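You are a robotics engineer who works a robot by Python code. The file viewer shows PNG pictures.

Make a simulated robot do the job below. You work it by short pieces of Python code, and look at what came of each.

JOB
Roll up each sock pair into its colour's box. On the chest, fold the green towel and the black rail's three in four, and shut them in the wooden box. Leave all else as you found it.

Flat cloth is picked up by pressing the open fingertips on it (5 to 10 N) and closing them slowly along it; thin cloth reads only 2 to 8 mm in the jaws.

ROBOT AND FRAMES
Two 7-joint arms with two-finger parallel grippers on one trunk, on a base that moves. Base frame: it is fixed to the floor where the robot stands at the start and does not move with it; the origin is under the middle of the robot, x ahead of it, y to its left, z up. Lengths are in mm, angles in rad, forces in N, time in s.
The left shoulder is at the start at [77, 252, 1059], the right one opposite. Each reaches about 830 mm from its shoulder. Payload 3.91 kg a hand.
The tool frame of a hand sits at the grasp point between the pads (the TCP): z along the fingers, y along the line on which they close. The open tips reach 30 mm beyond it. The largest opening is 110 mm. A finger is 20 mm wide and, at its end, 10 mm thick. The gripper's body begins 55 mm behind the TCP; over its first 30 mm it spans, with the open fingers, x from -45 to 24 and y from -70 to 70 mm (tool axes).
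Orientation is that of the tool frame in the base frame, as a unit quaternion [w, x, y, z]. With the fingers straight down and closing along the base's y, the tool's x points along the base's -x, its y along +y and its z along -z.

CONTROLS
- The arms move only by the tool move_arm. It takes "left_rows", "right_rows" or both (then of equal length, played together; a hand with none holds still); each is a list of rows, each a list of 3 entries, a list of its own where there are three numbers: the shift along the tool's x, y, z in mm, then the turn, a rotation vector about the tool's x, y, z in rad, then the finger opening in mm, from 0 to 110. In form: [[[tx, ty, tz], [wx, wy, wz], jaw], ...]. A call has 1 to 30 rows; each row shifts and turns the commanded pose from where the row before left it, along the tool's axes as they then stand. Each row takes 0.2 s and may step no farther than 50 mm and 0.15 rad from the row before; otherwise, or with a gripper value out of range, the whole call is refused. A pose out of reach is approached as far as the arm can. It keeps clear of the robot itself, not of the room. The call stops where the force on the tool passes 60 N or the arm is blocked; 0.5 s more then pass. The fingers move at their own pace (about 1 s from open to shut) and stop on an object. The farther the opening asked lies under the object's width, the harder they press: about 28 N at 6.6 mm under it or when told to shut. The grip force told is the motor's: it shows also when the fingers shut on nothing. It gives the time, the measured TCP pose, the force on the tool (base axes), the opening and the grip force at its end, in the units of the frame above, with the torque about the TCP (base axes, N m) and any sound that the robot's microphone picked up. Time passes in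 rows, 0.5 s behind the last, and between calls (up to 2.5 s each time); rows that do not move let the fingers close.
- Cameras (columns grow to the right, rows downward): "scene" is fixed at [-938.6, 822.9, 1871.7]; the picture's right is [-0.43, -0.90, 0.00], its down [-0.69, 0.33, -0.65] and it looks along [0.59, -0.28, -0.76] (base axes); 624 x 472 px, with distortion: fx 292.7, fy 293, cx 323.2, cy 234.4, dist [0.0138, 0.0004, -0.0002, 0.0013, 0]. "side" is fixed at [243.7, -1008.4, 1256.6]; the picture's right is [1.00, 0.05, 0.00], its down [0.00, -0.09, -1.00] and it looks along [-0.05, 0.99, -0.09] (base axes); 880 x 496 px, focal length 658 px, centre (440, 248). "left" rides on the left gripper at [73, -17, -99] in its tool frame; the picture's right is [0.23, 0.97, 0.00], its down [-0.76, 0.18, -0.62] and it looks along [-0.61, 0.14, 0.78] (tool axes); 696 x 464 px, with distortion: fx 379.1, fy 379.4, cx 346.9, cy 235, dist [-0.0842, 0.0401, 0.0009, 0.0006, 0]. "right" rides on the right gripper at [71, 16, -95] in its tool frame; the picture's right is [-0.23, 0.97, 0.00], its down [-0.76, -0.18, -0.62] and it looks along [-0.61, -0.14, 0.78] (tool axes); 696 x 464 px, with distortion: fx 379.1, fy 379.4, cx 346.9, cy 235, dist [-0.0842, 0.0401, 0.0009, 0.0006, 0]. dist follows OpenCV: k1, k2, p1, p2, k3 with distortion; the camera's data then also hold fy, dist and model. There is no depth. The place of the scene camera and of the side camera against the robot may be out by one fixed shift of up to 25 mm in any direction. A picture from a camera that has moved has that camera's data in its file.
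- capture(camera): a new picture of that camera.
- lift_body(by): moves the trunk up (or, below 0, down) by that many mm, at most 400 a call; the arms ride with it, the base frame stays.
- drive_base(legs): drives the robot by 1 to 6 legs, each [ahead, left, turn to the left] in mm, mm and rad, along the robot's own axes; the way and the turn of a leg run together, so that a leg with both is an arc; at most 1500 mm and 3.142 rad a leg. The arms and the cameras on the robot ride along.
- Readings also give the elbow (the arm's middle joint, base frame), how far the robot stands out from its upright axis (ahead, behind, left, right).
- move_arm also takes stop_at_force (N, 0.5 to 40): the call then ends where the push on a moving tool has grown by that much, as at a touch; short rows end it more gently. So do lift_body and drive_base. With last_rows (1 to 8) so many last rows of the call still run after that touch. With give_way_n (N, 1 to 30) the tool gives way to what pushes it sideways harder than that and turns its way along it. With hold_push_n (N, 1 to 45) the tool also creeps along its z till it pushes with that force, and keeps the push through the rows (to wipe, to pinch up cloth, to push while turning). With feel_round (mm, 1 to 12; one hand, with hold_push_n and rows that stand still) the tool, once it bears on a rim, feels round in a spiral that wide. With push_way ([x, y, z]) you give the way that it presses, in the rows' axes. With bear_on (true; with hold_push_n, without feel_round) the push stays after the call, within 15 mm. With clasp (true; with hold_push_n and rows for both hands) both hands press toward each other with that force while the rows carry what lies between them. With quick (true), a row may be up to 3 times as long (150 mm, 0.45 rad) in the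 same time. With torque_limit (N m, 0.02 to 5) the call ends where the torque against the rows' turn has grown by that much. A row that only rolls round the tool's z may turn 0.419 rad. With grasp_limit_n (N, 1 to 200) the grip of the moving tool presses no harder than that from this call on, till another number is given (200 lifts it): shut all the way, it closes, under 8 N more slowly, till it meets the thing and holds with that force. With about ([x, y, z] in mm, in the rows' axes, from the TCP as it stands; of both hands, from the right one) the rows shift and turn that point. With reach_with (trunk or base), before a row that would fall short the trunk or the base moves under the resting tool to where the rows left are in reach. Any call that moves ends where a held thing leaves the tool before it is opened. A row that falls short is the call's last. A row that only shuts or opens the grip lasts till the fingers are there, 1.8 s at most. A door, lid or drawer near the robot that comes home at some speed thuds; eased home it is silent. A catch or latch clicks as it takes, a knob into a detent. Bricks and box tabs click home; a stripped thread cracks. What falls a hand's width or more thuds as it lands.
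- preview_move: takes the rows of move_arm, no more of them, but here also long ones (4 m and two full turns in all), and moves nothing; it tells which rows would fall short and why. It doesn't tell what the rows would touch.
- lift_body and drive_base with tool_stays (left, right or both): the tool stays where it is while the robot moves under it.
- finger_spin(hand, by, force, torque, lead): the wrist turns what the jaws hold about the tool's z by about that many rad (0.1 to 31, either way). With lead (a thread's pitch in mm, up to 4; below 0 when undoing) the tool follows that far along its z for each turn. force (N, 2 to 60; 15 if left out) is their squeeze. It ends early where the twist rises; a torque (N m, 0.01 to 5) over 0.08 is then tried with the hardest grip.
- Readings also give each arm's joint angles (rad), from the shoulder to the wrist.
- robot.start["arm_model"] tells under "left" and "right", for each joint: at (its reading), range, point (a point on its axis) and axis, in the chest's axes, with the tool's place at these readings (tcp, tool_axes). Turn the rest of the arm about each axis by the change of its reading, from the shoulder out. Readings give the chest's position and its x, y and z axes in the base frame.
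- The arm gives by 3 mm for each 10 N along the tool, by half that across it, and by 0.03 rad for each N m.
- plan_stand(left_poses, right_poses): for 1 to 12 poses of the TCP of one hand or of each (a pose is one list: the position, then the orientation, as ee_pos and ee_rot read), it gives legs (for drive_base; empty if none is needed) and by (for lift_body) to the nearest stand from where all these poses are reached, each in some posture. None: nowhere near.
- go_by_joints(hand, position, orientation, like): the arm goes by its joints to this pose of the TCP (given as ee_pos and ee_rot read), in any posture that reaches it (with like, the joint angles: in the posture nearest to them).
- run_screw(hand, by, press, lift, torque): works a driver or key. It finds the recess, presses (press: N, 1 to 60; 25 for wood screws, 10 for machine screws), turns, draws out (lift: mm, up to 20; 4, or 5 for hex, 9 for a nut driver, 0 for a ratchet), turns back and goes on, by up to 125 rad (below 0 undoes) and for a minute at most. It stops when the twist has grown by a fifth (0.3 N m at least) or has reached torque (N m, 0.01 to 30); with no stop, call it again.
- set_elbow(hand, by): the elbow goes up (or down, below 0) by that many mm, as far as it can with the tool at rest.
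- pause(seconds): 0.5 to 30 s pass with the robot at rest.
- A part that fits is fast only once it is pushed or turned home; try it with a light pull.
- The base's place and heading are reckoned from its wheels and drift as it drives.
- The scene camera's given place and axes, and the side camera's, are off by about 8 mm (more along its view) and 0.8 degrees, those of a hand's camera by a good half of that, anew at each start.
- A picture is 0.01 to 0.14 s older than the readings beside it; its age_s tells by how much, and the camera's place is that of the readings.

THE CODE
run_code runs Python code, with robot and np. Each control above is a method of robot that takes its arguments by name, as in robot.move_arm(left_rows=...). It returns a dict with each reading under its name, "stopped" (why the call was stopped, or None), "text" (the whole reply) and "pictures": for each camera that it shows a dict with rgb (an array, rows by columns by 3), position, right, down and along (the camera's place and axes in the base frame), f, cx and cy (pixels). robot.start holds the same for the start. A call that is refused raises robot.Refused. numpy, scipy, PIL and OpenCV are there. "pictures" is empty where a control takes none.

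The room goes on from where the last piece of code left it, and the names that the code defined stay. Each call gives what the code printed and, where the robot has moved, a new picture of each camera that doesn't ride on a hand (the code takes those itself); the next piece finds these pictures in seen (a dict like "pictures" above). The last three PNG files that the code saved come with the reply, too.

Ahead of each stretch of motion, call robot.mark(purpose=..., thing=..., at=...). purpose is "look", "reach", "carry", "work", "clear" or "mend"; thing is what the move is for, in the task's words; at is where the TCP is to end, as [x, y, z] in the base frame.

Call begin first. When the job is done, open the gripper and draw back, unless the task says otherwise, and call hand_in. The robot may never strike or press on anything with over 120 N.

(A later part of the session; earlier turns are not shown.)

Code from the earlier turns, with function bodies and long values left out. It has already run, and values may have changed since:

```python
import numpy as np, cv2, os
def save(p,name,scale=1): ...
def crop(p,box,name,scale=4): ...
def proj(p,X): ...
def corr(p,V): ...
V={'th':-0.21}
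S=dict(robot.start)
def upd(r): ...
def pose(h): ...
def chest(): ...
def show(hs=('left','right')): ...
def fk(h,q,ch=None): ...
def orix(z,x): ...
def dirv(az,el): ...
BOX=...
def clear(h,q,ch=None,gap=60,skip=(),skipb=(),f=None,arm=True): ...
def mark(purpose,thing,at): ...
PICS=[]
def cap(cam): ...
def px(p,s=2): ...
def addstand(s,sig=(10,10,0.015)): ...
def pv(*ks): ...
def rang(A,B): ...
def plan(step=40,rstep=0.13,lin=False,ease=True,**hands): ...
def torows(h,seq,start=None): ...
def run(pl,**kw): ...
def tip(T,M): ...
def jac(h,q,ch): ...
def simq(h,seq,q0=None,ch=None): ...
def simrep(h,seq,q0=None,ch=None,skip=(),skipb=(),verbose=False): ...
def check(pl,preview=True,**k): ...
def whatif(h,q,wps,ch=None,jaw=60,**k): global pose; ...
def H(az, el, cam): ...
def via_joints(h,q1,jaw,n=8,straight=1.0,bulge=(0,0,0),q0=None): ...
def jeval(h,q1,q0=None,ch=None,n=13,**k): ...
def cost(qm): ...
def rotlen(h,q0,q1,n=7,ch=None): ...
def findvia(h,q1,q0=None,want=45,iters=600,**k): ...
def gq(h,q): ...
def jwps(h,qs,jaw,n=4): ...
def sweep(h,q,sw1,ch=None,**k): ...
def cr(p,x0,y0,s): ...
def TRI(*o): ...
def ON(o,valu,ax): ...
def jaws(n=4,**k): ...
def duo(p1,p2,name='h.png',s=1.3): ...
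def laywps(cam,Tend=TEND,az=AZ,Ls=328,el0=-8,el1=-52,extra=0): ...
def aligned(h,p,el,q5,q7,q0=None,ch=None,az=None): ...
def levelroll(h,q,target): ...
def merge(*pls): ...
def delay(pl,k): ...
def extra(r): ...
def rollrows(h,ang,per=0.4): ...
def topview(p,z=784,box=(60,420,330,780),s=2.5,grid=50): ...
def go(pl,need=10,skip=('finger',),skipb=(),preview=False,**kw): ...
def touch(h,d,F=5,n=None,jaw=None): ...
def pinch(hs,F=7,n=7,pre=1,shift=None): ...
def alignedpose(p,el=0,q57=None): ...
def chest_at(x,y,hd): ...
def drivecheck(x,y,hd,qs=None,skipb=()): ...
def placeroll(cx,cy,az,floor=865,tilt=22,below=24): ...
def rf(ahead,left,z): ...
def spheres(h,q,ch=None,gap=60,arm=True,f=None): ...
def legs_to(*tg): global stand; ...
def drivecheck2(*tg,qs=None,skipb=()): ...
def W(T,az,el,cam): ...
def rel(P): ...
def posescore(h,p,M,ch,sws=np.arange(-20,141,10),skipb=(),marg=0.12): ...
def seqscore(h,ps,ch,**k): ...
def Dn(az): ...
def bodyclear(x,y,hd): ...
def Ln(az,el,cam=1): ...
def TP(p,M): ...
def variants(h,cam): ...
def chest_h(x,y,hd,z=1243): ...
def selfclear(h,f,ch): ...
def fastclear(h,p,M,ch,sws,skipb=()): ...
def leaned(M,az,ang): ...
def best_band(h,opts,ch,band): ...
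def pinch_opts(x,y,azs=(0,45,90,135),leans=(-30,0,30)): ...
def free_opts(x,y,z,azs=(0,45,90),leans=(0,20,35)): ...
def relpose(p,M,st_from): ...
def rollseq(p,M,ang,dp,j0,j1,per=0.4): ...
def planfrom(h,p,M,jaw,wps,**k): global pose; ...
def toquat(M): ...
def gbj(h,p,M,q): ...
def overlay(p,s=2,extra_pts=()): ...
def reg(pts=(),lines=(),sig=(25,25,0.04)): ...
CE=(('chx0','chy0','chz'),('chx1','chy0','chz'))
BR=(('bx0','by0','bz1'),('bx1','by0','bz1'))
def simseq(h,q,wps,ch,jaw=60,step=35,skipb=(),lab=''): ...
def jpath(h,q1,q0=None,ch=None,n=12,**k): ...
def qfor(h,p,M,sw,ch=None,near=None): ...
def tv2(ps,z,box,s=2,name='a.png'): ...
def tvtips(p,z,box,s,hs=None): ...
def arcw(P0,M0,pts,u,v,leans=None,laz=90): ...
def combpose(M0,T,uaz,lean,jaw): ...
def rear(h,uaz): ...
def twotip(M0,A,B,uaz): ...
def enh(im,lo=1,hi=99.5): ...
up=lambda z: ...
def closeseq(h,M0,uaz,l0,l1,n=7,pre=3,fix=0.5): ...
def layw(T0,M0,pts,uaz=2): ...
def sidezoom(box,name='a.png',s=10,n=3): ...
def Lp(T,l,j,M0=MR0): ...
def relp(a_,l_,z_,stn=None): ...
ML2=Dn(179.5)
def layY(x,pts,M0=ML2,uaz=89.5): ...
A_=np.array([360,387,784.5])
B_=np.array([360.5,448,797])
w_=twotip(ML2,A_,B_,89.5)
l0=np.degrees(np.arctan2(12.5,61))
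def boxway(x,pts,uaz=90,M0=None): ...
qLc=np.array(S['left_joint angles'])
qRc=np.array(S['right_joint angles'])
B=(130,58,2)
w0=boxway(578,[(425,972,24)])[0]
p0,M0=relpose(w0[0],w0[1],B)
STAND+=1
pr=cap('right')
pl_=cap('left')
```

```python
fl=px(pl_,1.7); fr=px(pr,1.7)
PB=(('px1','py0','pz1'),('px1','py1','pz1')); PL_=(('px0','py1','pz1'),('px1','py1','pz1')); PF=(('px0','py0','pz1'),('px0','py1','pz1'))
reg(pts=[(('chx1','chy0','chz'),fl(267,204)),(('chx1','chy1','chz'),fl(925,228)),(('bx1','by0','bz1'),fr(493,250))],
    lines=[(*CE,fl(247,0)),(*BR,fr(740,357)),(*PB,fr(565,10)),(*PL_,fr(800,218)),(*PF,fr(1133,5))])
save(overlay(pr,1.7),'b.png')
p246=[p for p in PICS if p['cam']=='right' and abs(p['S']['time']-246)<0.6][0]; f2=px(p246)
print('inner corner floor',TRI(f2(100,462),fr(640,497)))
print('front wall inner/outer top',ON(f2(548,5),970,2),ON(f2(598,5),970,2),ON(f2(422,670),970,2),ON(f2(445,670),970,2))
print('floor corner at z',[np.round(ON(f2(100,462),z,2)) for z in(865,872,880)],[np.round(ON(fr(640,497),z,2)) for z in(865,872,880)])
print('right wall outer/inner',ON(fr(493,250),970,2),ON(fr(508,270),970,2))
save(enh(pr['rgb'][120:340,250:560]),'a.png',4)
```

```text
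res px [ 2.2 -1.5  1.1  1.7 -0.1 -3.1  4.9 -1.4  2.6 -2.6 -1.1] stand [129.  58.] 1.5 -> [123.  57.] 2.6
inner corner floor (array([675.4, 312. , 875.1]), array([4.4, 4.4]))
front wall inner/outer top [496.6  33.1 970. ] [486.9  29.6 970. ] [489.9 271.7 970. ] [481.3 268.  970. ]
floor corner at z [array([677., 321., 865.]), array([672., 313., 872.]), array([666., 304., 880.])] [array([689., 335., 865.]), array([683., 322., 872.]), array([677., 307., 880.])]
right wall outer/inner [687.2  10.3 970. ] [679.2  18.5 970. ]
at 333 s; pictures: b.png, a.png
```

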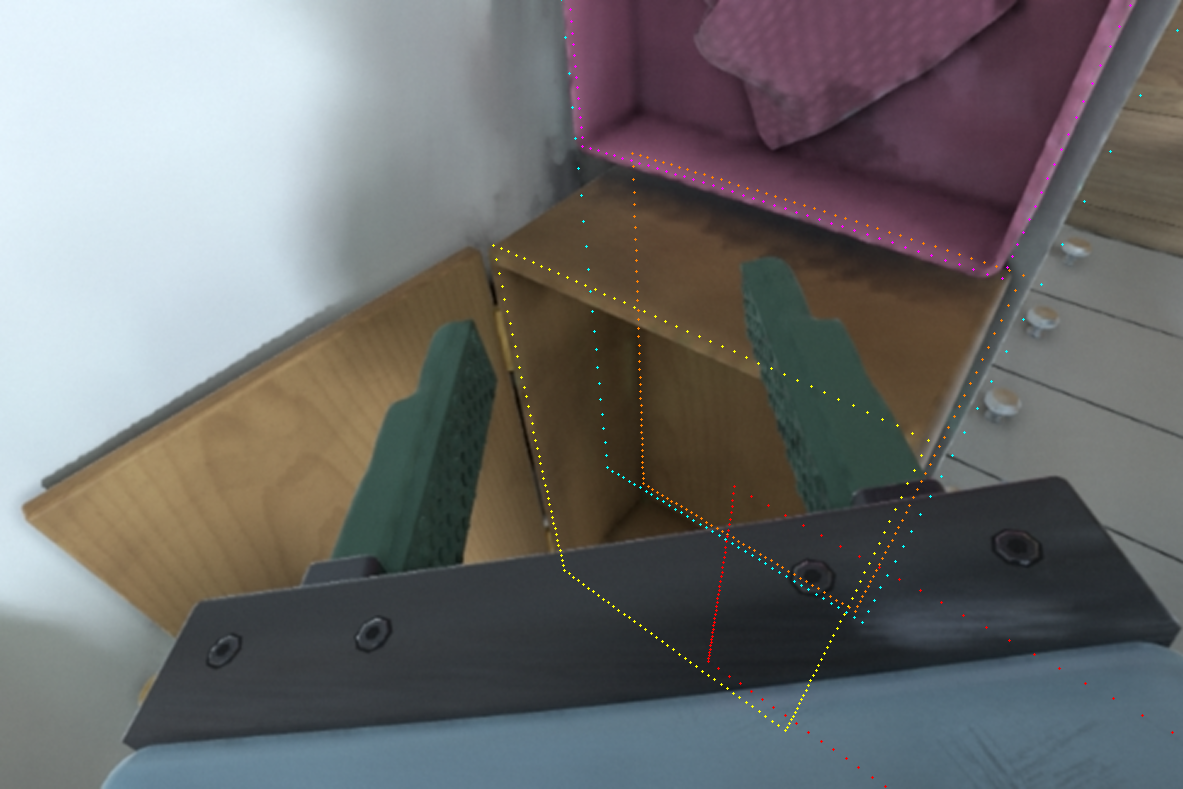

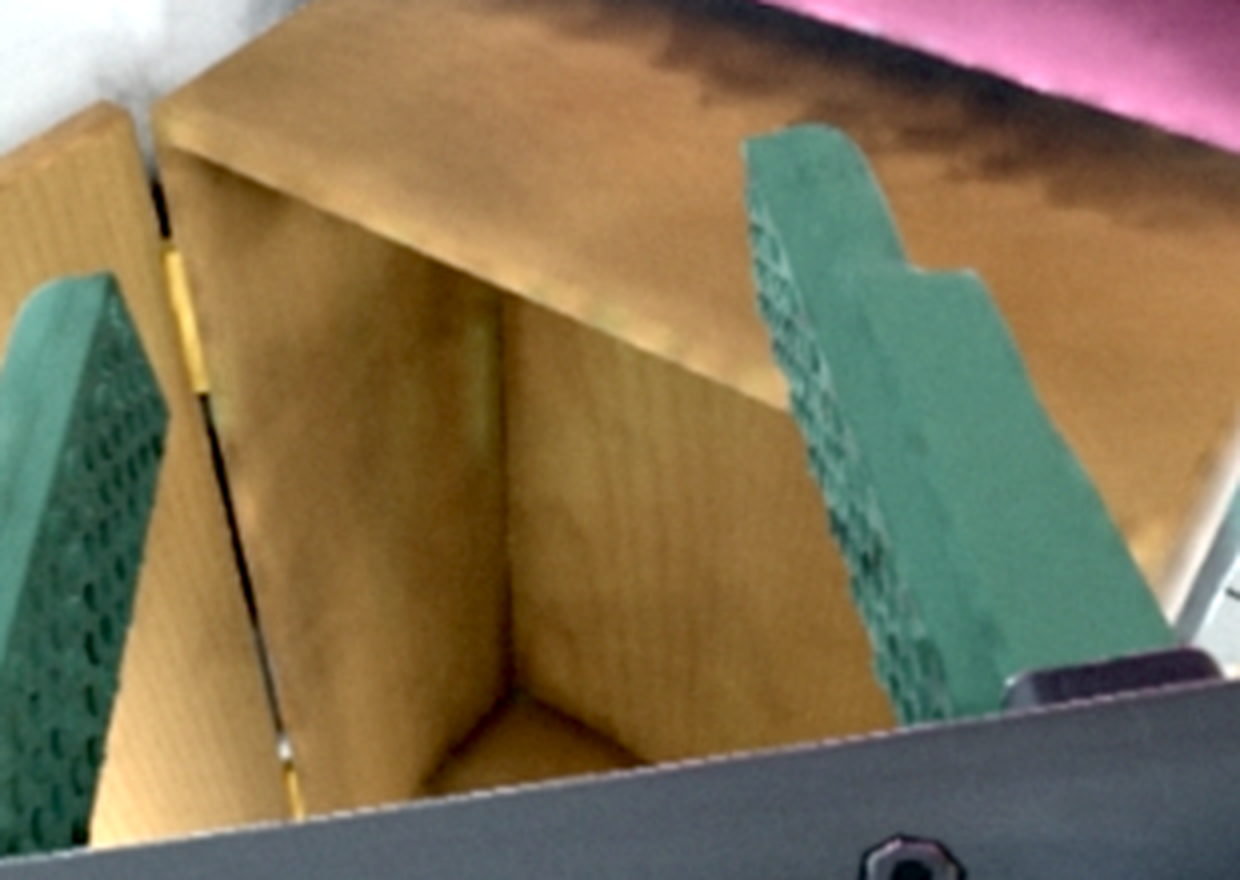

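```python
BOX['wbF']=[485,495,9,318,865,970]; BOX['wbB']=[678,687,9,318,865,970]; BOX['wbL']=[485,687,308,318,865,970]; BOX['wbR']=[485,687,9,18,865,970]; BOX['btow']=[610,650,-310,480,1268,1412]; BOX['shelf']=[478,730,-396,326,840,874]
wps=boxway(580,[(385,997,27),(305,1002,29),(240,960,29),(195,912,28),(176,892,27)])
r=go(plan(step=24,left=wps),need=8); show(['left'])
pr=cap('right'); pl_=cap('left'); duo(pl_,pr,'b.png',1.2); pc=cap('scene'); crop(pc,(290,70,370,160),'a.png',9)
```

```text
left 14 rows, clear ((13, 'cam', 'wbF'), 13) short [] sw 85
   >> ["left joints allow a turn about the tool's z of: [4.189, -1.745]", 'stops so far: 1']
t 336.5 stopped None stand [123.  56.] 2.6 chest [ 124.2   57.6 1244. ] trunk [-492.0, 22.0]
left [580.2 161.5 918.7] z [-0.0, 0.45, -0.89] y [0.0, 0.89, 0.45] gap 10.5 grip 22.5 F [0.4 0.2 0.1] 
   q [1.67, 0.13, -1.88, 1.4, 1.37, -1.68, 1.27] elbow [ 462.2  340.7 1191.9]
at 336 s; pictures: scene, side, b.png, a.png
```

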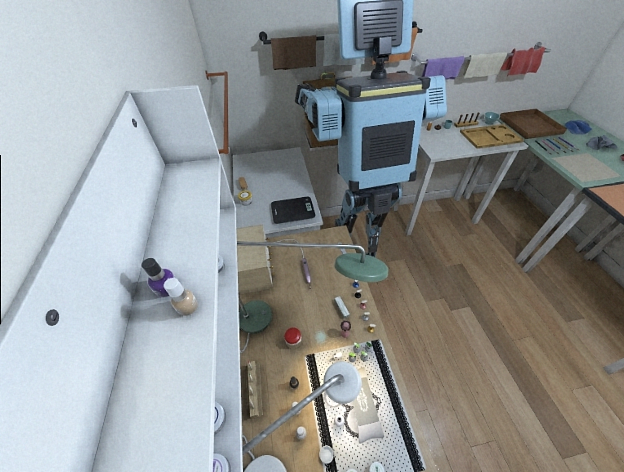

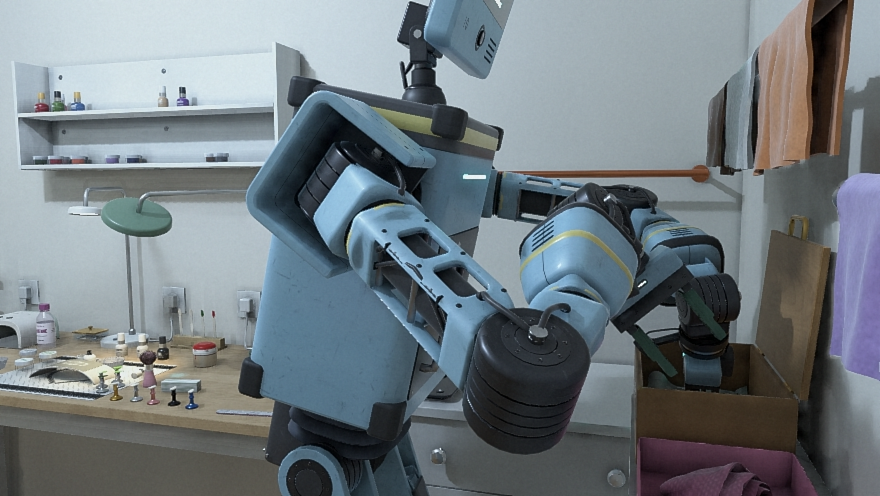

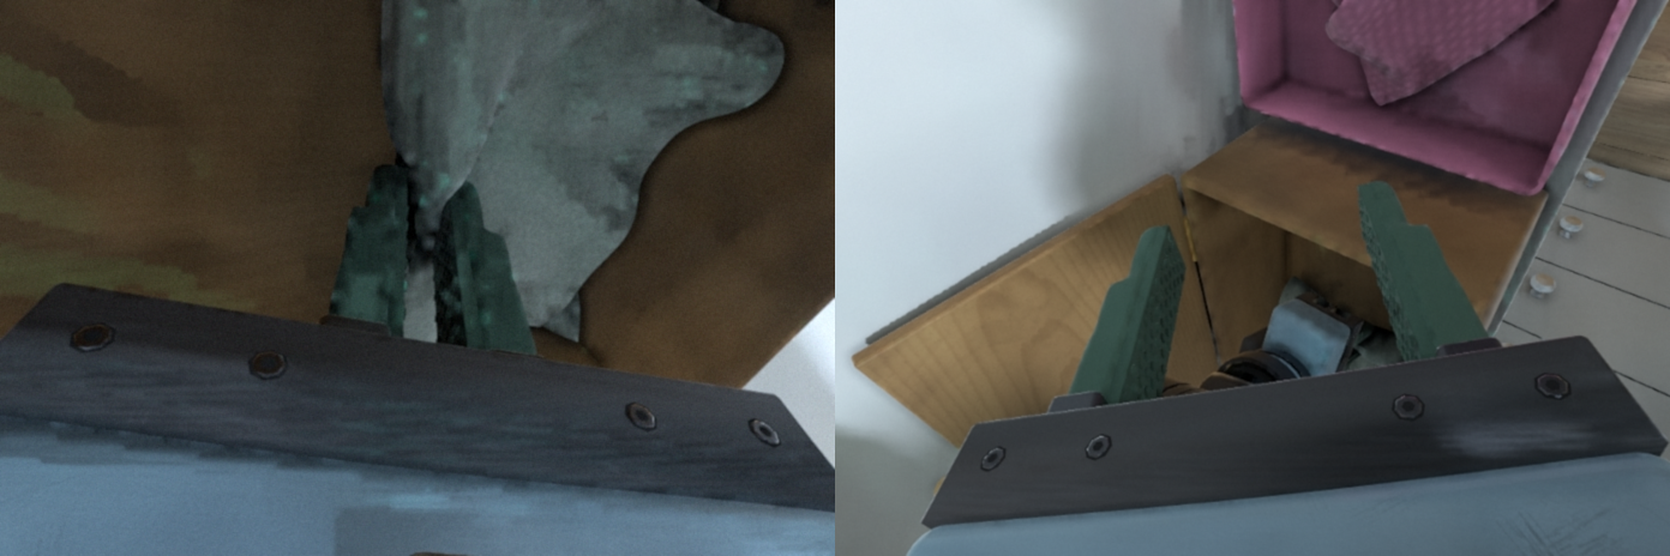

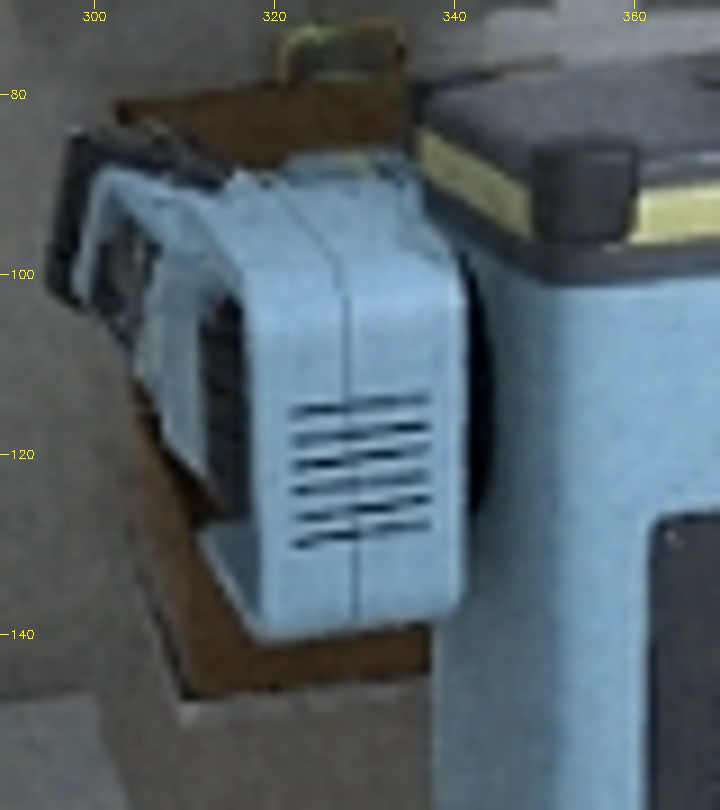

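```python
mark('clear','green towel',[560,180,1010])
pL,MLc=pose('left'); zt=MLc[:,2]; M90=Dn(180)
seq=[(pL+up(1),MLc,22),(pL-zt*8+up(3),MLc,34),(pL-zt*24+up(6),leaned(M90,90,25),42),(pL-zt*42+up(12),leaned(M90,90,21),50),(np.array([574,155,990.]),leaned(M90,90,15),58),(np.array([560,175,1008.]),leaned(M90,90,9),62)]
r=go({'left':seq},need=8); show(['left'])
pr=cap('right'); pl_=cap('left'); duo(pl_,pr,'b.png',1.2); save(enh(topview(pl_,z=895,box=(470,700,0,330),s=2.6)),'a.png')
```

```text
left 6 rows, clear ((15, 'cam', 'wbF'), 0) short [] sw 94
   >> ["left joints allow a turn about the tool's z of: [4.189, -1.745]", 'stops so far: 1']
t 338.7 stopped None stand [123.  56.] 2.6 chest [ 123.8   57.3 1244.2] trunk [-492.0, 22.0]
left [ 559.3  176.4 1008.2] z [0.01, 0.16, -0.99] y [0.0, 0.99, 0.16] gap 62.0 grip 0.1 F [ 0.3 -0.1 -0.1] 
   q [1.79, 0.42, -1.7, 1.74, 1.5, -1.59, 1.29] elbow [ 444.   430.8 1236.1]
at 339 s; pictures: scene, side, b.png, a.png
```

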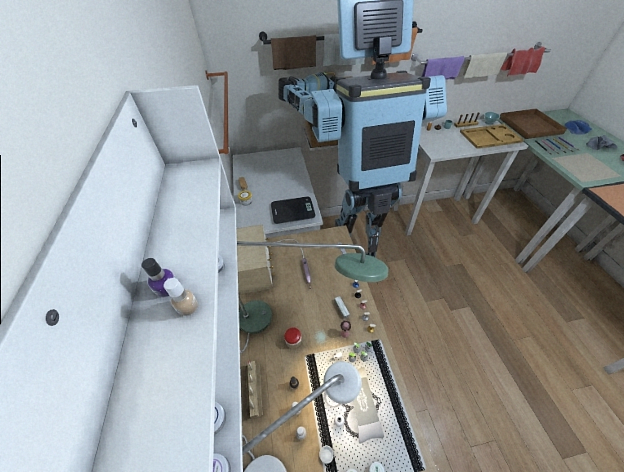

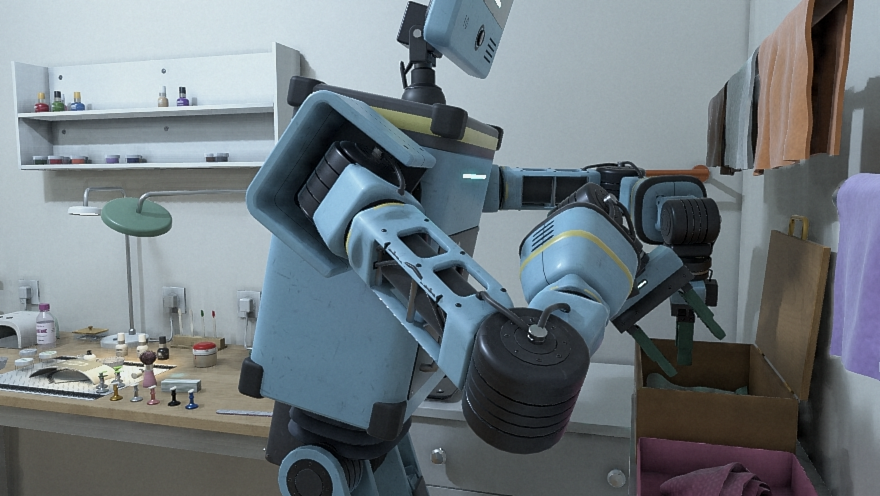

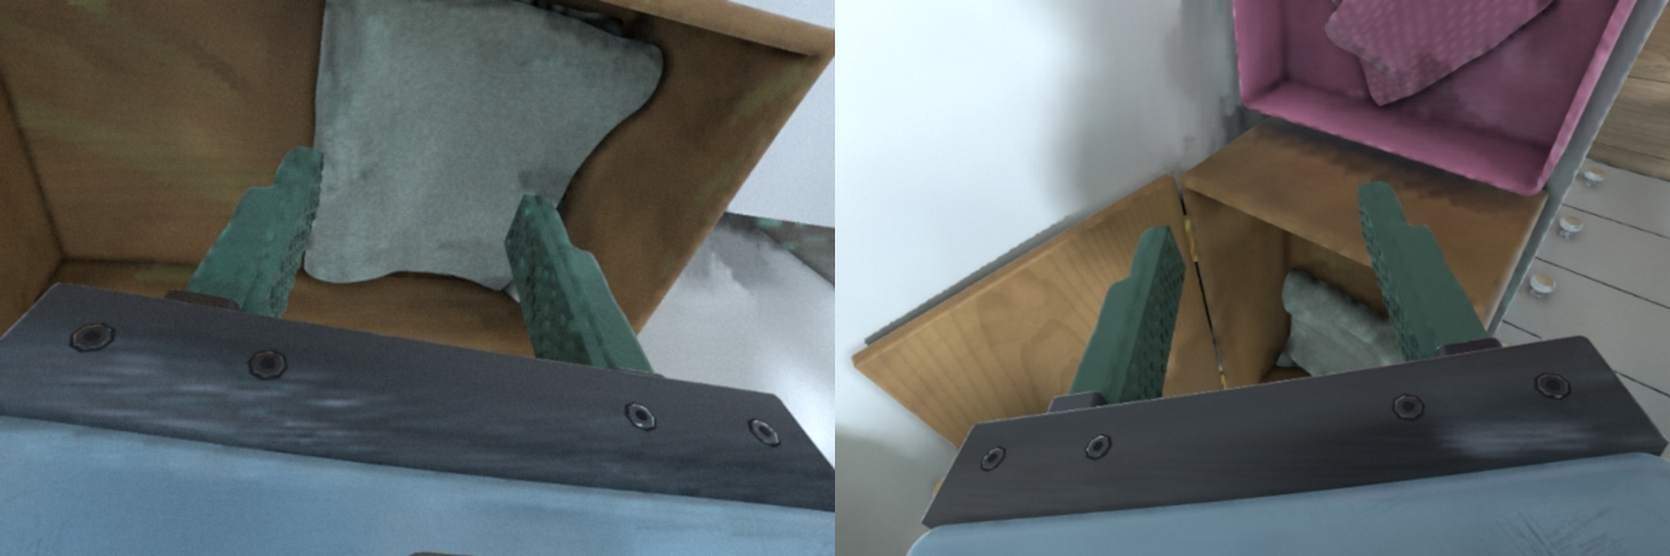

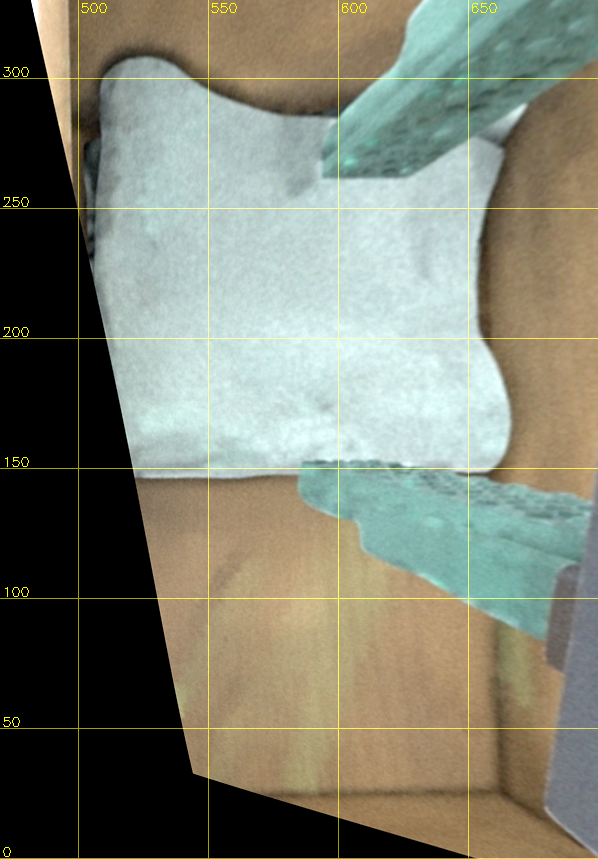

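```python
ps=cap('side'); pc=cap('scene')
def pre(y,cam,back=70,zb=1276,x=612,el=45,az=0):
    M=H(az,el,cam); T=np.array([x-4,y,zb+36.])-back*M[:,2]; return tip(T,M),M
wl=pre(176,-1); wr=pre(-3,1); print(wl[0],wr[0])
qL=np.array(S['left_joint angles']); qR=np.array(S['right_joint angles'])
wpsL=[([565,200,1075],H(35,-45,-1),62),([560,190,1170],H(8,5,-1),62),(wl[0],wl[1],62)]
wpsR=[([555,-45,1110],H(6,-22,1),62),([555,-20,1180],H(2,15,1),62),(wr[0],wr[1],62)]
a_=simseq('left',qL,wpsL,chest()); b_=simseq('right',qR,wpsR,chest())
print(fk('left',a_)['E'],fk('right',b_)['E'])
simseq('left',a_,[(*pre(176,-1,0),62)],chest(),skipb=('btow',)); simseq('right',b_,[(*pre(-3,1,0),62)],chest(),skipb=('btow',))
```

```text
[ 537.3  176.  1241.3] [ 537.3   -3.  1241.3]
     left 23 clear ((35, 'wrist', 'btow'), 0) self -27 short [17, 18, 19, 20, 21, 22] jm 0.0 minq4 1.76 sw [96, 118, -179] [2.8, -0.4, -2.6, 2.3, 0.7, -2.0, 1.5]
     right 14 clear ((105, 'body', 'wbF'), 3) self 87 short [] jm 0.03 minq4 2.22 sw [61, 66, 73] [1.3, 0.5, -1.5, 2.2, -1.3, -1.6, -0.2]
[ 308.3  173.4 1489.4] [ 430.  -309.9 1090.8]
     left 2 clear ((137, 'body', 'lid'), 1) self -26 short [0, 1] jm 0.0 minq4 2.21 sw [-179, -180, -180] [2.8, -0.4, -2.6, 2.2, 0.7, -2.0, 1.4]
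     right 3 clear ((93, 'body', 'lid'), 2) self 96 short [] jm 0.32 minq4 2.13 sw [74, 74, 75] [1.4, 0.5, -1.4, 2.1, -1.1, -1.5, -0.1]
at 339 s; pictures: none, as the robot has not moved
```

```python
qL1=qfor('left',wl[0],wl[1],62,near=np.array([1.3,0.5,-1.5,2.2,-1.3,-1.6,-0.2])); qR1=qfor('right',wr[0],wr[1],62,near=np.array([1.3,0.5,-1.5,2.2,-1.3,-1.6,-0.2]))
print(np.round(qL1,2).tolist(),np.round(qR1,2).tolist())
for h,q1 in(('left',qL1),('right',qR1)):
    q0=np.array(S[h+'_joint angles'])
    for t in np.linspace(0,1,9): q=q0+(q1-q0)*t; f_=fk(h,q); print(h,np.round(f_['p']),np.round(f_['M'][:,2],1),clear(h,q))
```

```text
[1.04, 0.56, -1.28, 2.25, -1.34, -1.32, -0.12] [1.1, 0.46, -1.36, 2.22, -1.36, -1.45, -0.24]
left [ 560.  176. 1009.] [ 0.   0.2 -1. ] (34, 'wrist', 'btow')
left [594. 173. 997.] [ 0.3  0.1 -0.9] (56, 'body', 'lid')
left [ 624.  165. 1002.] [ 0.5  0.1 -0.8] (27, 'finger', 'lid')
left [ 646.  156. 1023.] [ 0.8  0.  -0.6] (-1, 'finger', 'lid')
left [ 655.  148. 1059.] [ 0.9 -0.  -0.4] (-9, 'finger', 'lid')
left [ 649.  146. 1103.] [ 1.  -0.1 -0.1] (0, 'finger', 'lid')
left [ 628.  150. 1152.] [ 1.  -0.1  0.2] (21, 'finger', 'lid')
left [ 590.  161. 1200.] [ 0.9 -0.   0.5] (22, 'finger', 'btow')
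left [ 537.  176. 1241.] [0.7 0.  0.7] (39, 'finger', 'btow')
right [ 538.  -58. 1062.] [ 0.6  0.1 -0.8] (78, 'finger', 'wbR')
right [ 566.  -54. 1076.] [ 0.8  0.1 -0.6] (81, 'finger', 'wbR')
right [ 588.  -50. 1095.] [ 0.9  0.1 -0.5] (74, 'finger', 'lid')
right [ 602.  -46. 1119.] [ 1.   0.  -0.3] (66, 'finger', 'lid')
right [ 607.  -41. 1145.] [ 1.   0.  -0.1] (64, 'finger', 'lid')
right [ 603.  -35. 1172.] [ 1.  -0.   0.1] (48, 'finger', 'btow')
right [ 590.  -26. 1198.] [ 0.9 -0.   0.3] (22, 'finger', 'btow')
right [ 568.  -16. 1222.] [ 0.8 -0.   0.5] (34, 'finger', 'btow')
right [ 537.   -3. 1241.] [0.7 0.  0.7] (39, 'finger', 'btow')
at 339 s; pictures: none, as the robot has not moved
```

```python
for sw in (70,62):
    q1=sweep('left',qL,sw)
    for wps in ([([570,195,1060],H(40,-50,-1),62),([575,185,1150],H(8,-2,-1),62),(wl[0],wl[1],62)],
                [([575,215,1045],H(30,-55,-1),62),([585,205,1130],H(0,-8,-1),62),(wl[0],wl[1],62)],
                [([572,200,1030],leaned(Dn(140),0,28),62),([588,195,1085],leaned(Dn(110),0,62),62),([580,185,1170],H(0,12,-1),62),(wl[0],wl[1],62)]):
        a_=simseq('left',q1,wps,chest())
wpsR=[([570,-48,1100],H(5,-25,1),62),([575,-25,1175],H(0,13,1),62),(wr[0],wr[1],62)]
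b_=simseq('right',qR,wpsR,chest())
```

```text
sweep 95 -> 70 ((34, 'wrist', 'btow'), 70) [1.44, 0.39, -1.27, 1.75, 1.21, -1.93, 1.21] dz -97
     left 23 clear ((35, 'wrist', 'btow'), 0) self 84 short [] jm 0.0 minq4 1.76 sw [71, 98, 107] [1.8, 0.5, -2.1, 2.3, -1.0, -2.0, 0.2]
     left 25 clear ((36, 'wrist', 'btow'), 0) self 87 short [] jm 0.0 minq4 1.76 sw [71, 93, 107] [1.8, 0.5, -2.1, 2.3, -1.0, -2.0, 0.2]
     left 24 clear ((38, 'wrist', 'btow'), 0) self 89 short [] jm 0.0 minq4 1.78 sw [71, 88, 107] [1.8, 0.5, -2.1, 2.3, -1.0, -2.0, 0.2]
  no ik at 62.0
  sweep 95 -> 62 ((34, 'wrist', 'btow'), 64) [1.37, 0.36, -1.17, 1.75, 1.14, -2.0, 1.18] dz -117
     left 23 clear ((35, 'wrist', 'btow'), 0) self 84 short [] jm 0.0 minq4 1.76 sw [66, 98, 107] [1.8, 0.5, -2.1, 2.3, -1.0, -2.0, 0.2]
     left 25 clear ((36, 'wrist', 'btow'), 0) self 85 short [] jm 0.01 minq4 1.76 sw [66, 89, 106] [1.8, 0.5, -2.1, 2.3, -1.0, -2.0, 0.2]
     left 24 clear ((38, 'wrist', 'btow'), 0) self 86 short [] jm 0.03 minq4 1.78 sw [65, 84, 102] [1.7, 0.5, -2.0, 2.3, -1.1, -1.9, 0.1]
     right 14 clear ((99, 'body', 'wbF'), 3) self 96 short [] jm 0.09 minq4 2.22 sw [61, 66, 72] [1.3, 0.5, -1.5, 2.2, -1.3, -1.6, -0.2]
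at 339 s; pictures: none, as the robot has not moved
```

```python
for P,M in (([505,185,1035],leaned(Dn(155),0,15)),([495,180,1040],leaned(Dn(150),-20,20)),([510,170,1050],leaned(Dn(140),-30,30))):
    a_=simseq('left',qL,[(P,M,62)],chest()); jpath('left',qL1,q0=a_,n=16)
```

```text
left 5 clear ((41, 'wrist', 'btow'), 0) self 92 short [] jm 0.32 minq4 1.82 sw [95, 95, 95] [1.8, 0.6, -1.7, 2.2, 1.3, -1.5, 1.1]
   jpath left ((21, 'finger', 'btow'), np.float64(0.81), [588.0, 155.0, 1201.0]) mid [613.0, 138.0, 1112.0]
     left 6 clear ((41, 'wrist', 'btow'), 0) self 92 short [] jm 0.23 minq4 1.82 sw [95, 94, 94] [1.8, 0.7, -1.7, 2.3, 1.2, -1.4, 1.1]
   jpath left ((21, 'finger', 'btow'), np.float64(0.81), [583.0, 155.0, 1205.0]) mid [602.0, 137.0, 1123.0]
     left 8 clear ((39, 'wrist', 'btow'), 0) self 92 short [] jm 0.19 minq4 1.81 sw [95, 95, 94] [1.8, 0.7, -1.7, 2.3, 1.0, -1.2, 1.0]
   jpath left ((22, 'finger', 'btow'), np.float64(0.81), [578.0, 154.0, 1210.0]) mid [599.0, 135.0, 1136.0]
at 339 s; pictures: none, as the robot has not moved
```

```python
mark('reach','white towel',[587,176,1291])
r=go(plan(step=25,left=[([500,185,1035],leaned(Dn(155),0,15),62)]))
assert jpath('left',qL1,n=16)>15
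r=gbj('left',wl[0],wl[1],qL1)
r=go(plan(step=30,rstep=0.14,right=wpsR)); show()
pr=cap('right'); pl_=cap('left'); save(pl_,'a.png',2); save(pr,'b.png',2)
```

```text
left 5 rows, clear ((42, 'wrist', 'btow'), 0) short [] sw 95
   >> ["left joints allow a turn about the tool's z of: [4.189, -1.92]", 'stops so far: 1']
   jpath left ((21, 'finger', 'btow'), np.float64(0.81), [588.0, 156.0, 1201.0]) mid [611.0, 138.0, 1112.0]
Traceback (most recent call last):
  File "code163", line 4, in <module>
    r=gbj('left',wl[0],wl[1],qL1)
  File "code114", line 4, in gbj
    return extra(upd(robot.go_by_joints(hand=h,position=[float(v) for v in r2b(p)],orientation=toquat(M),like=[float(v) for v in q])))
                     ~~~~~~~~~~~~~~~~~~^^^^^^^^^^^^^^^^^^^^^^^^^^^^^^^^^^^^^^^^^^^^^^^^^^^^^^^^^^^^^^^^^^^^^^^^^^^^^^^^^^^^^^^^^^^^^
Refused: it found no way there; nothing moved
at 341 s; pictures: scene, side
```

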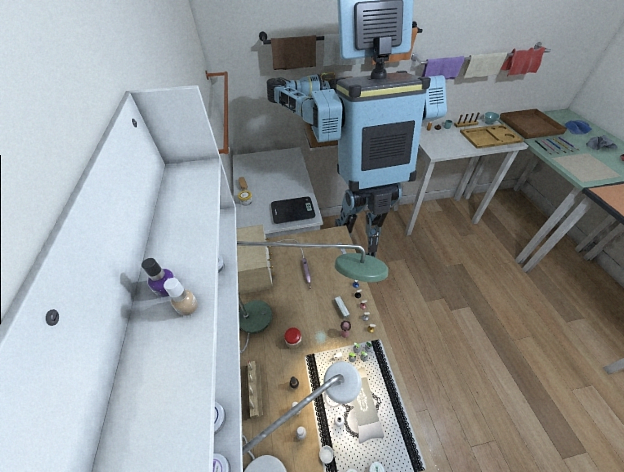

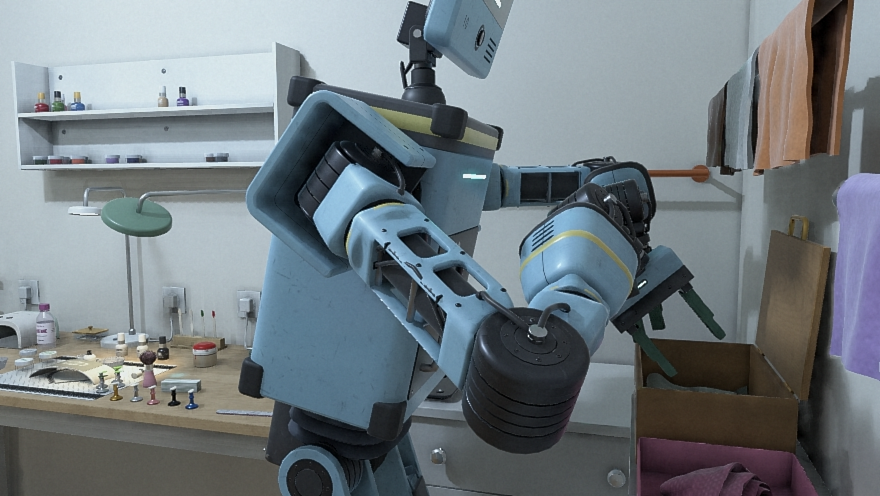

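```python
ok=False
for back,el,sw in ((105,45,62),(115,35,62),(130,20,60)):
    w2=pre(180,-1,back,el=el)
    if el<45: w2=(w2[0]+[0,0,-45],w2[1])
    try: q2=qfor('left',w2[0],w2[1],sw,near=qL1)
    except Exception: print('no ik',back); continue
    print(w2[0],np.round(q2,2).tolist())
    if jpath('left',q2,n=16)<15: continue
    try: r=gbj('left',w2[0],w2[1],q2); ok=True; break
    except robot.Refused as e: print('refused',e)
show(['left'])
```

```text
[ 512.5  180.  1216.5] [0.99, 0.6, -1.35, 2.29, -1.43, -1.37, -0.1]
   jpath left ((31, 'finger', 'wbF'), np.float64(0.0), [501.0, 184.0, 1035.0]) mid [603.0, 145.0, 1095.0]
refused it found no way there; nothing moved
[ 489.2  180.  1183.8] [0.97, 0.61, -1.46, 2.39, -1.34, -1.49, -0.2]
   jpath left ((26, 'finger', 'wbF'), np.float64(0.06), [517.0, 179.0, 1029.0]) mid [577.0, 149.0, 1066.0]
refused it found no way there; nothing moved
no ik 130
t 340.8 stopped None stand [123.  56.] 2.6 chest [ 123.8   57.4 1244.2] trunk [-492.0, 22.0]
left [ 500.9  183.6 1035.1] z [0.25, 0.0, -0.97] y [0.4, 0.91, 0.11] gap 62.0 grip 0.1 F [ 0.3 -0.1 -0.3] 
   q [1.83, 0.61, -1.68, 2.2, 1.28, -1.48, 1.14] elbow [ 415.   488.2 1247.8]
at 341 s; pictures: scene, side
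```

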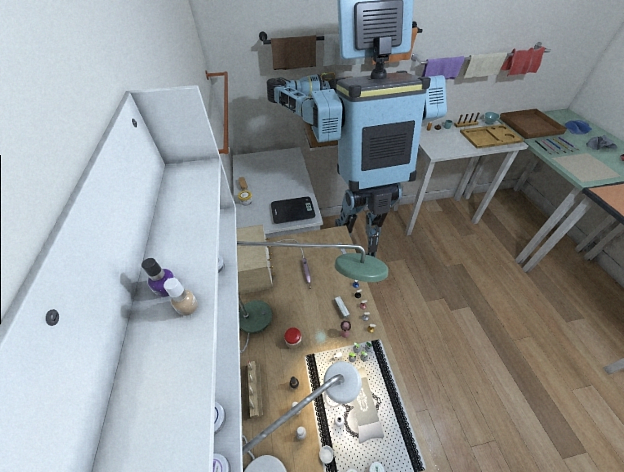

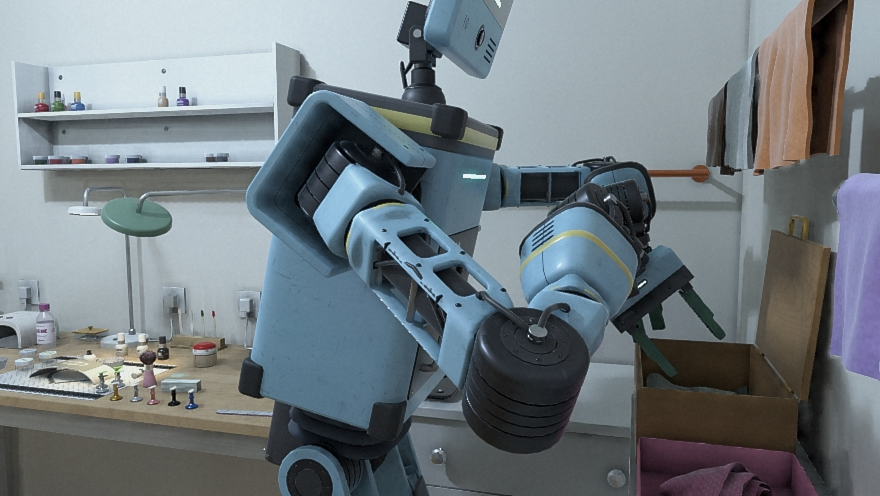

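```python
qL=np.array(S['left_joint angles'])
for sw in (66,58):
    q1=sweep('left',qL,sw)
    for wps in ([([555,185,1080],H(10,-40,-1),62),([570,175,1160],H(-8,5,-1),62),(wl[0],wl[1],62)],
                [([550,175,1060],orix(dirv(-20,-50),dirv(115,0)),62),([580,165,1130],orix(dirv(-22,-10),dirv(85,0)),62),([565,170,1200],H(-12,25,-1),62),(wl[0],wl[1],62)],
                [([545,215,1050],orix(dirv(-10,-50),dirv(120,0)),62),([575,215,1110],orix(dirv(-15,-12),dirv(90,0)),62),([560,195,1190],H(-10,25,-1),62),(wl[0],wl[1],62)]):
        a_=simseq('left',q1,wps,chest())
```

```text
sweep 94 -> 66 ((31, 'finger', 'wbF'), 66) [1.33, 0.54, -1.15, 2.2, 1.07, -1.89, 0.97] dz -130
     left 22 clear ((95, 'body', 'wbF'), 10) self 101 short [] jm 0.07 minq4 2.19 sw [67, 91, 103] [1.8, 0.5, -2.0, 2.3, -1.1, -1.9, 0.1]
     left 24 clear ((90, 'body', 'wbF'), 9) self 105 short [] jm 0.13 minq4 2.21 sw [67, 80, 74] [1.3, 0.6, -1.5, 2.3, -1.3, -1.5, -0.1]
     left 23 clear ((76, 'body', 'wbF'), 9) self 106 short [] jm 0.09 minq4 2.21 sw [67, 82, 76] [1.3, 0.6, -1.5, 2.3, -1.3, -1.5, -0.1]
  sweep 94 -> 58 ((31, 'finger', 'wbF'), 58) [1.21, 0.49, -1.02, 2.2, 0.99, -2.0, 0.89] dz -163
     left 22 clear ((95, 'body', 'wbF'), 10) self 97 short [] jm 0.0 minq4 2.19 sw [59, 86, 96] [1.7, 0.5, -1.9, 2.3, -1.1, -1.8, 0.1]
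     left 24 clear ((88, 'fore', 'wbL'), 23) self 99 short [] jm 0.03 minq4 2.21 sw [59, 75, 68] [1.1, 0.6, -1.4, 2.3, -1.3, -1.4, -0.1]
     left 23 clear ((76, 'body', 'wbF'), 9) self 100 short [] jm 0.03 minq4 2.21 sw [59, 77, 69] [1.2, 0.6, -1.4, 2.3, -1.3, -1.4, -0.1]
at 341 s; pictures: none, as the robot has not moved
```

```python
r=extra(upd(robot.set_elbow(hand='left',by=-140.)))
wpsL=[([545,215,1050],orix(dirv(-10,-50),dirv(120,0)),62),([575,215,1110],orix(dirv(-15,-12),dirv(90,0)),62),([560,195,1190],H(-10,25,-1),62),(wl[0],wl[1],62)]
pl=merge(plan(step=35,rstep=0.145,left=wpsL),delay(plan(step=30,rstep=0.13,right=wpsR),7))
r=go(pl); show()
pr=cap('right'); pl_=cap('left'); save(pl_,'a.png',2); save(pr,'b.png',2)
```

```text
>> ['stops so far: 1']
left 21 rows, clear ((76, 'body', 'wbF'), 8) short [] sw 74
right 21 rows, clear ((99, 'body', 'wbF'), 10) short [] sw 73
   >> ["left joints allow a turn about the tool's z of: [3.142, -3.142]", "right joints allow a turn about the tool's z of: [3.142, -2.967]", 'stops so far: 1']
t 346.9 stopped None stand [123.  56.] 2.6 chest [ 124.3   57.7 1243.9] trunk [-492.0, 22.0]
left [ 536.9  174.8 1241.3] z [0.71, -0.01, 0.71] y [-0.71, -0.01, 0.71] gap 62.0 grip 0.1 F [ 0.1 -0.3 -0.2] 
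   q [1.33, 0.6, -1.57, 2.26, -1.25, -1.56, -0.06] elbow [ 386.3  483.5 1109.1]
right [ 536.6   -2.5 1241.1] z [0.7, -0.0, 0.71] y [0.71, 0.0, -0.7] gap 63.6 grip 0.1 F [ 0.  -0.5  1.8] 
   q [1.27, 0.48, -1.53, 2.22, -1.3, -1.61, -0.19] elbow [ 428.5 -308.8 1087.1]
at 347 s; pictures: scene, side, a.png, b.png
```

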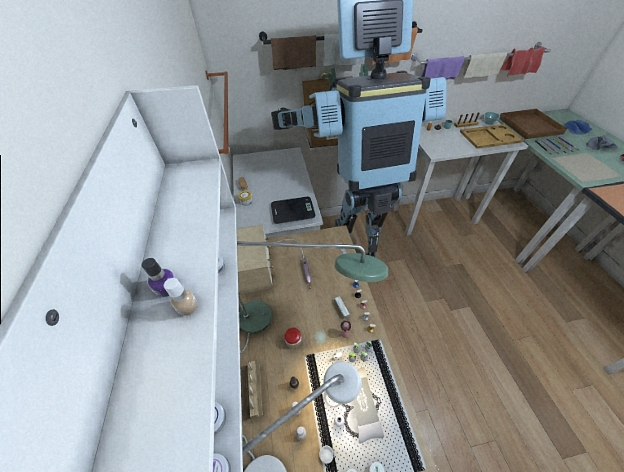

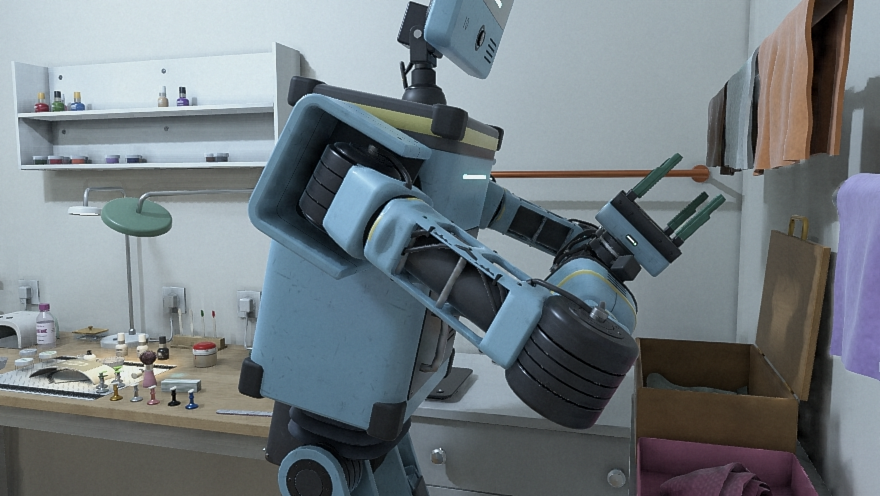

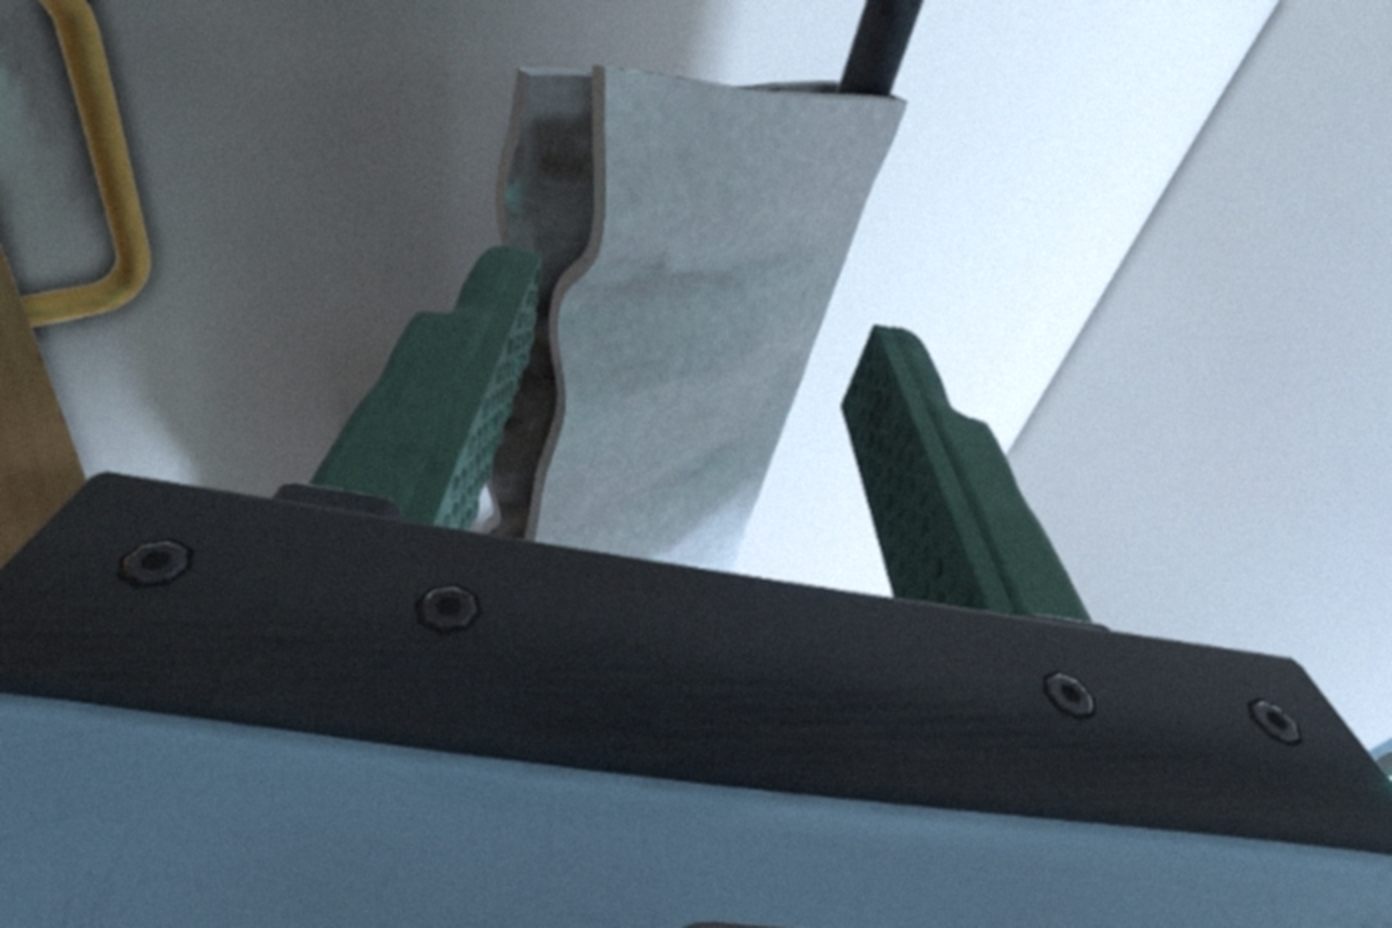

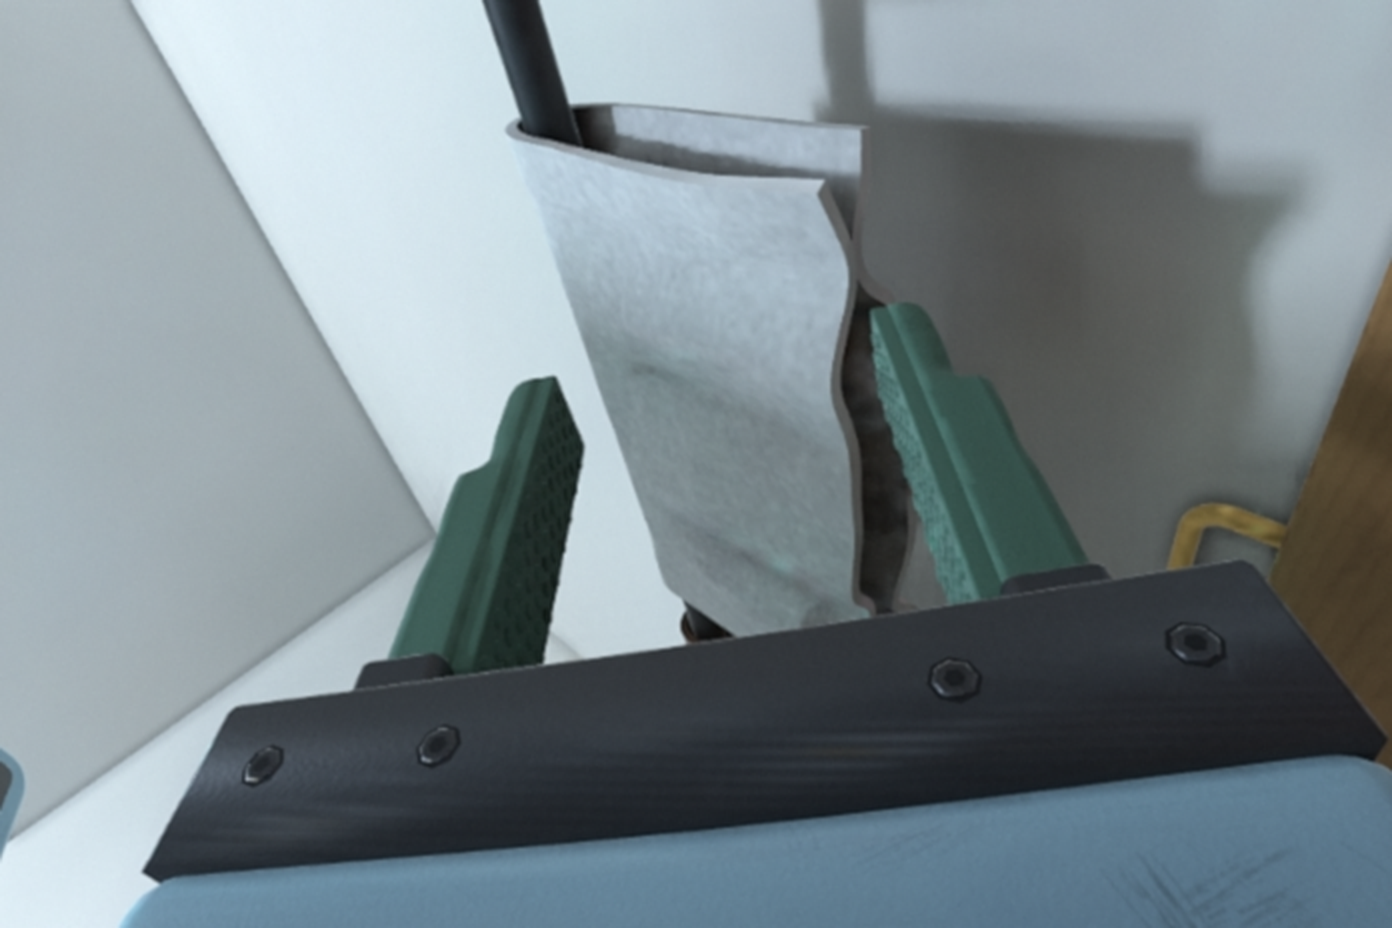

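```python
ps=sidezoom((700,130,780,190),'a.png',s=14,n=4)
fl=px(pl_); fr=px(pr)
for nm,o in (('L front',fl(598,68)),('L back',fl(519,70)),('R front',fr(820,188)),('R back',fr(864,128))):
    print(nm,[np.round(ON(o,z,2)).tolist() for z in(1270,1280,1290)])
    P=np.array([ON(o,z,2) for z in(1270,1280,1290)]); print('    side px',np.round((proj(corr(ps,V),P)+.5-[700,130])*14).tolist())
```

```text
L front [[605.0, 207.0, 1270.0], [617.0, 204.0, 1280.0], [628.0, 201.0, 1290.0]]
    side px [[268.0, 564.0], [385.0, 473.0], [503.0, 380.0]]
L back [[631.0, 200.0, 1270.0], [645.0, 196.0, 1280.0], [659.0, 192.0, 1290.0]]
    side px [[530.0, 561.0], [675.0, 468.0], [822.0, 373.0]]
R front [[606.0, -24.0, 1270.0], [618.0, -19.0, 1280.0], [629.0, -13.0, 1290.0]]
    side px [[606.0, 516.0], [740.0, 402.0], [873.0, 289.0]]
R back [[624.0, -31.0, 1270.0], [637.0, -27.0, 1280.0], [650.0, -22.0, 1290.0]]
    side px [[843.0, 511.0], [1000.0, 396.0], [1157.0, 280.0]]
at 347 s; pictures: a.png
```

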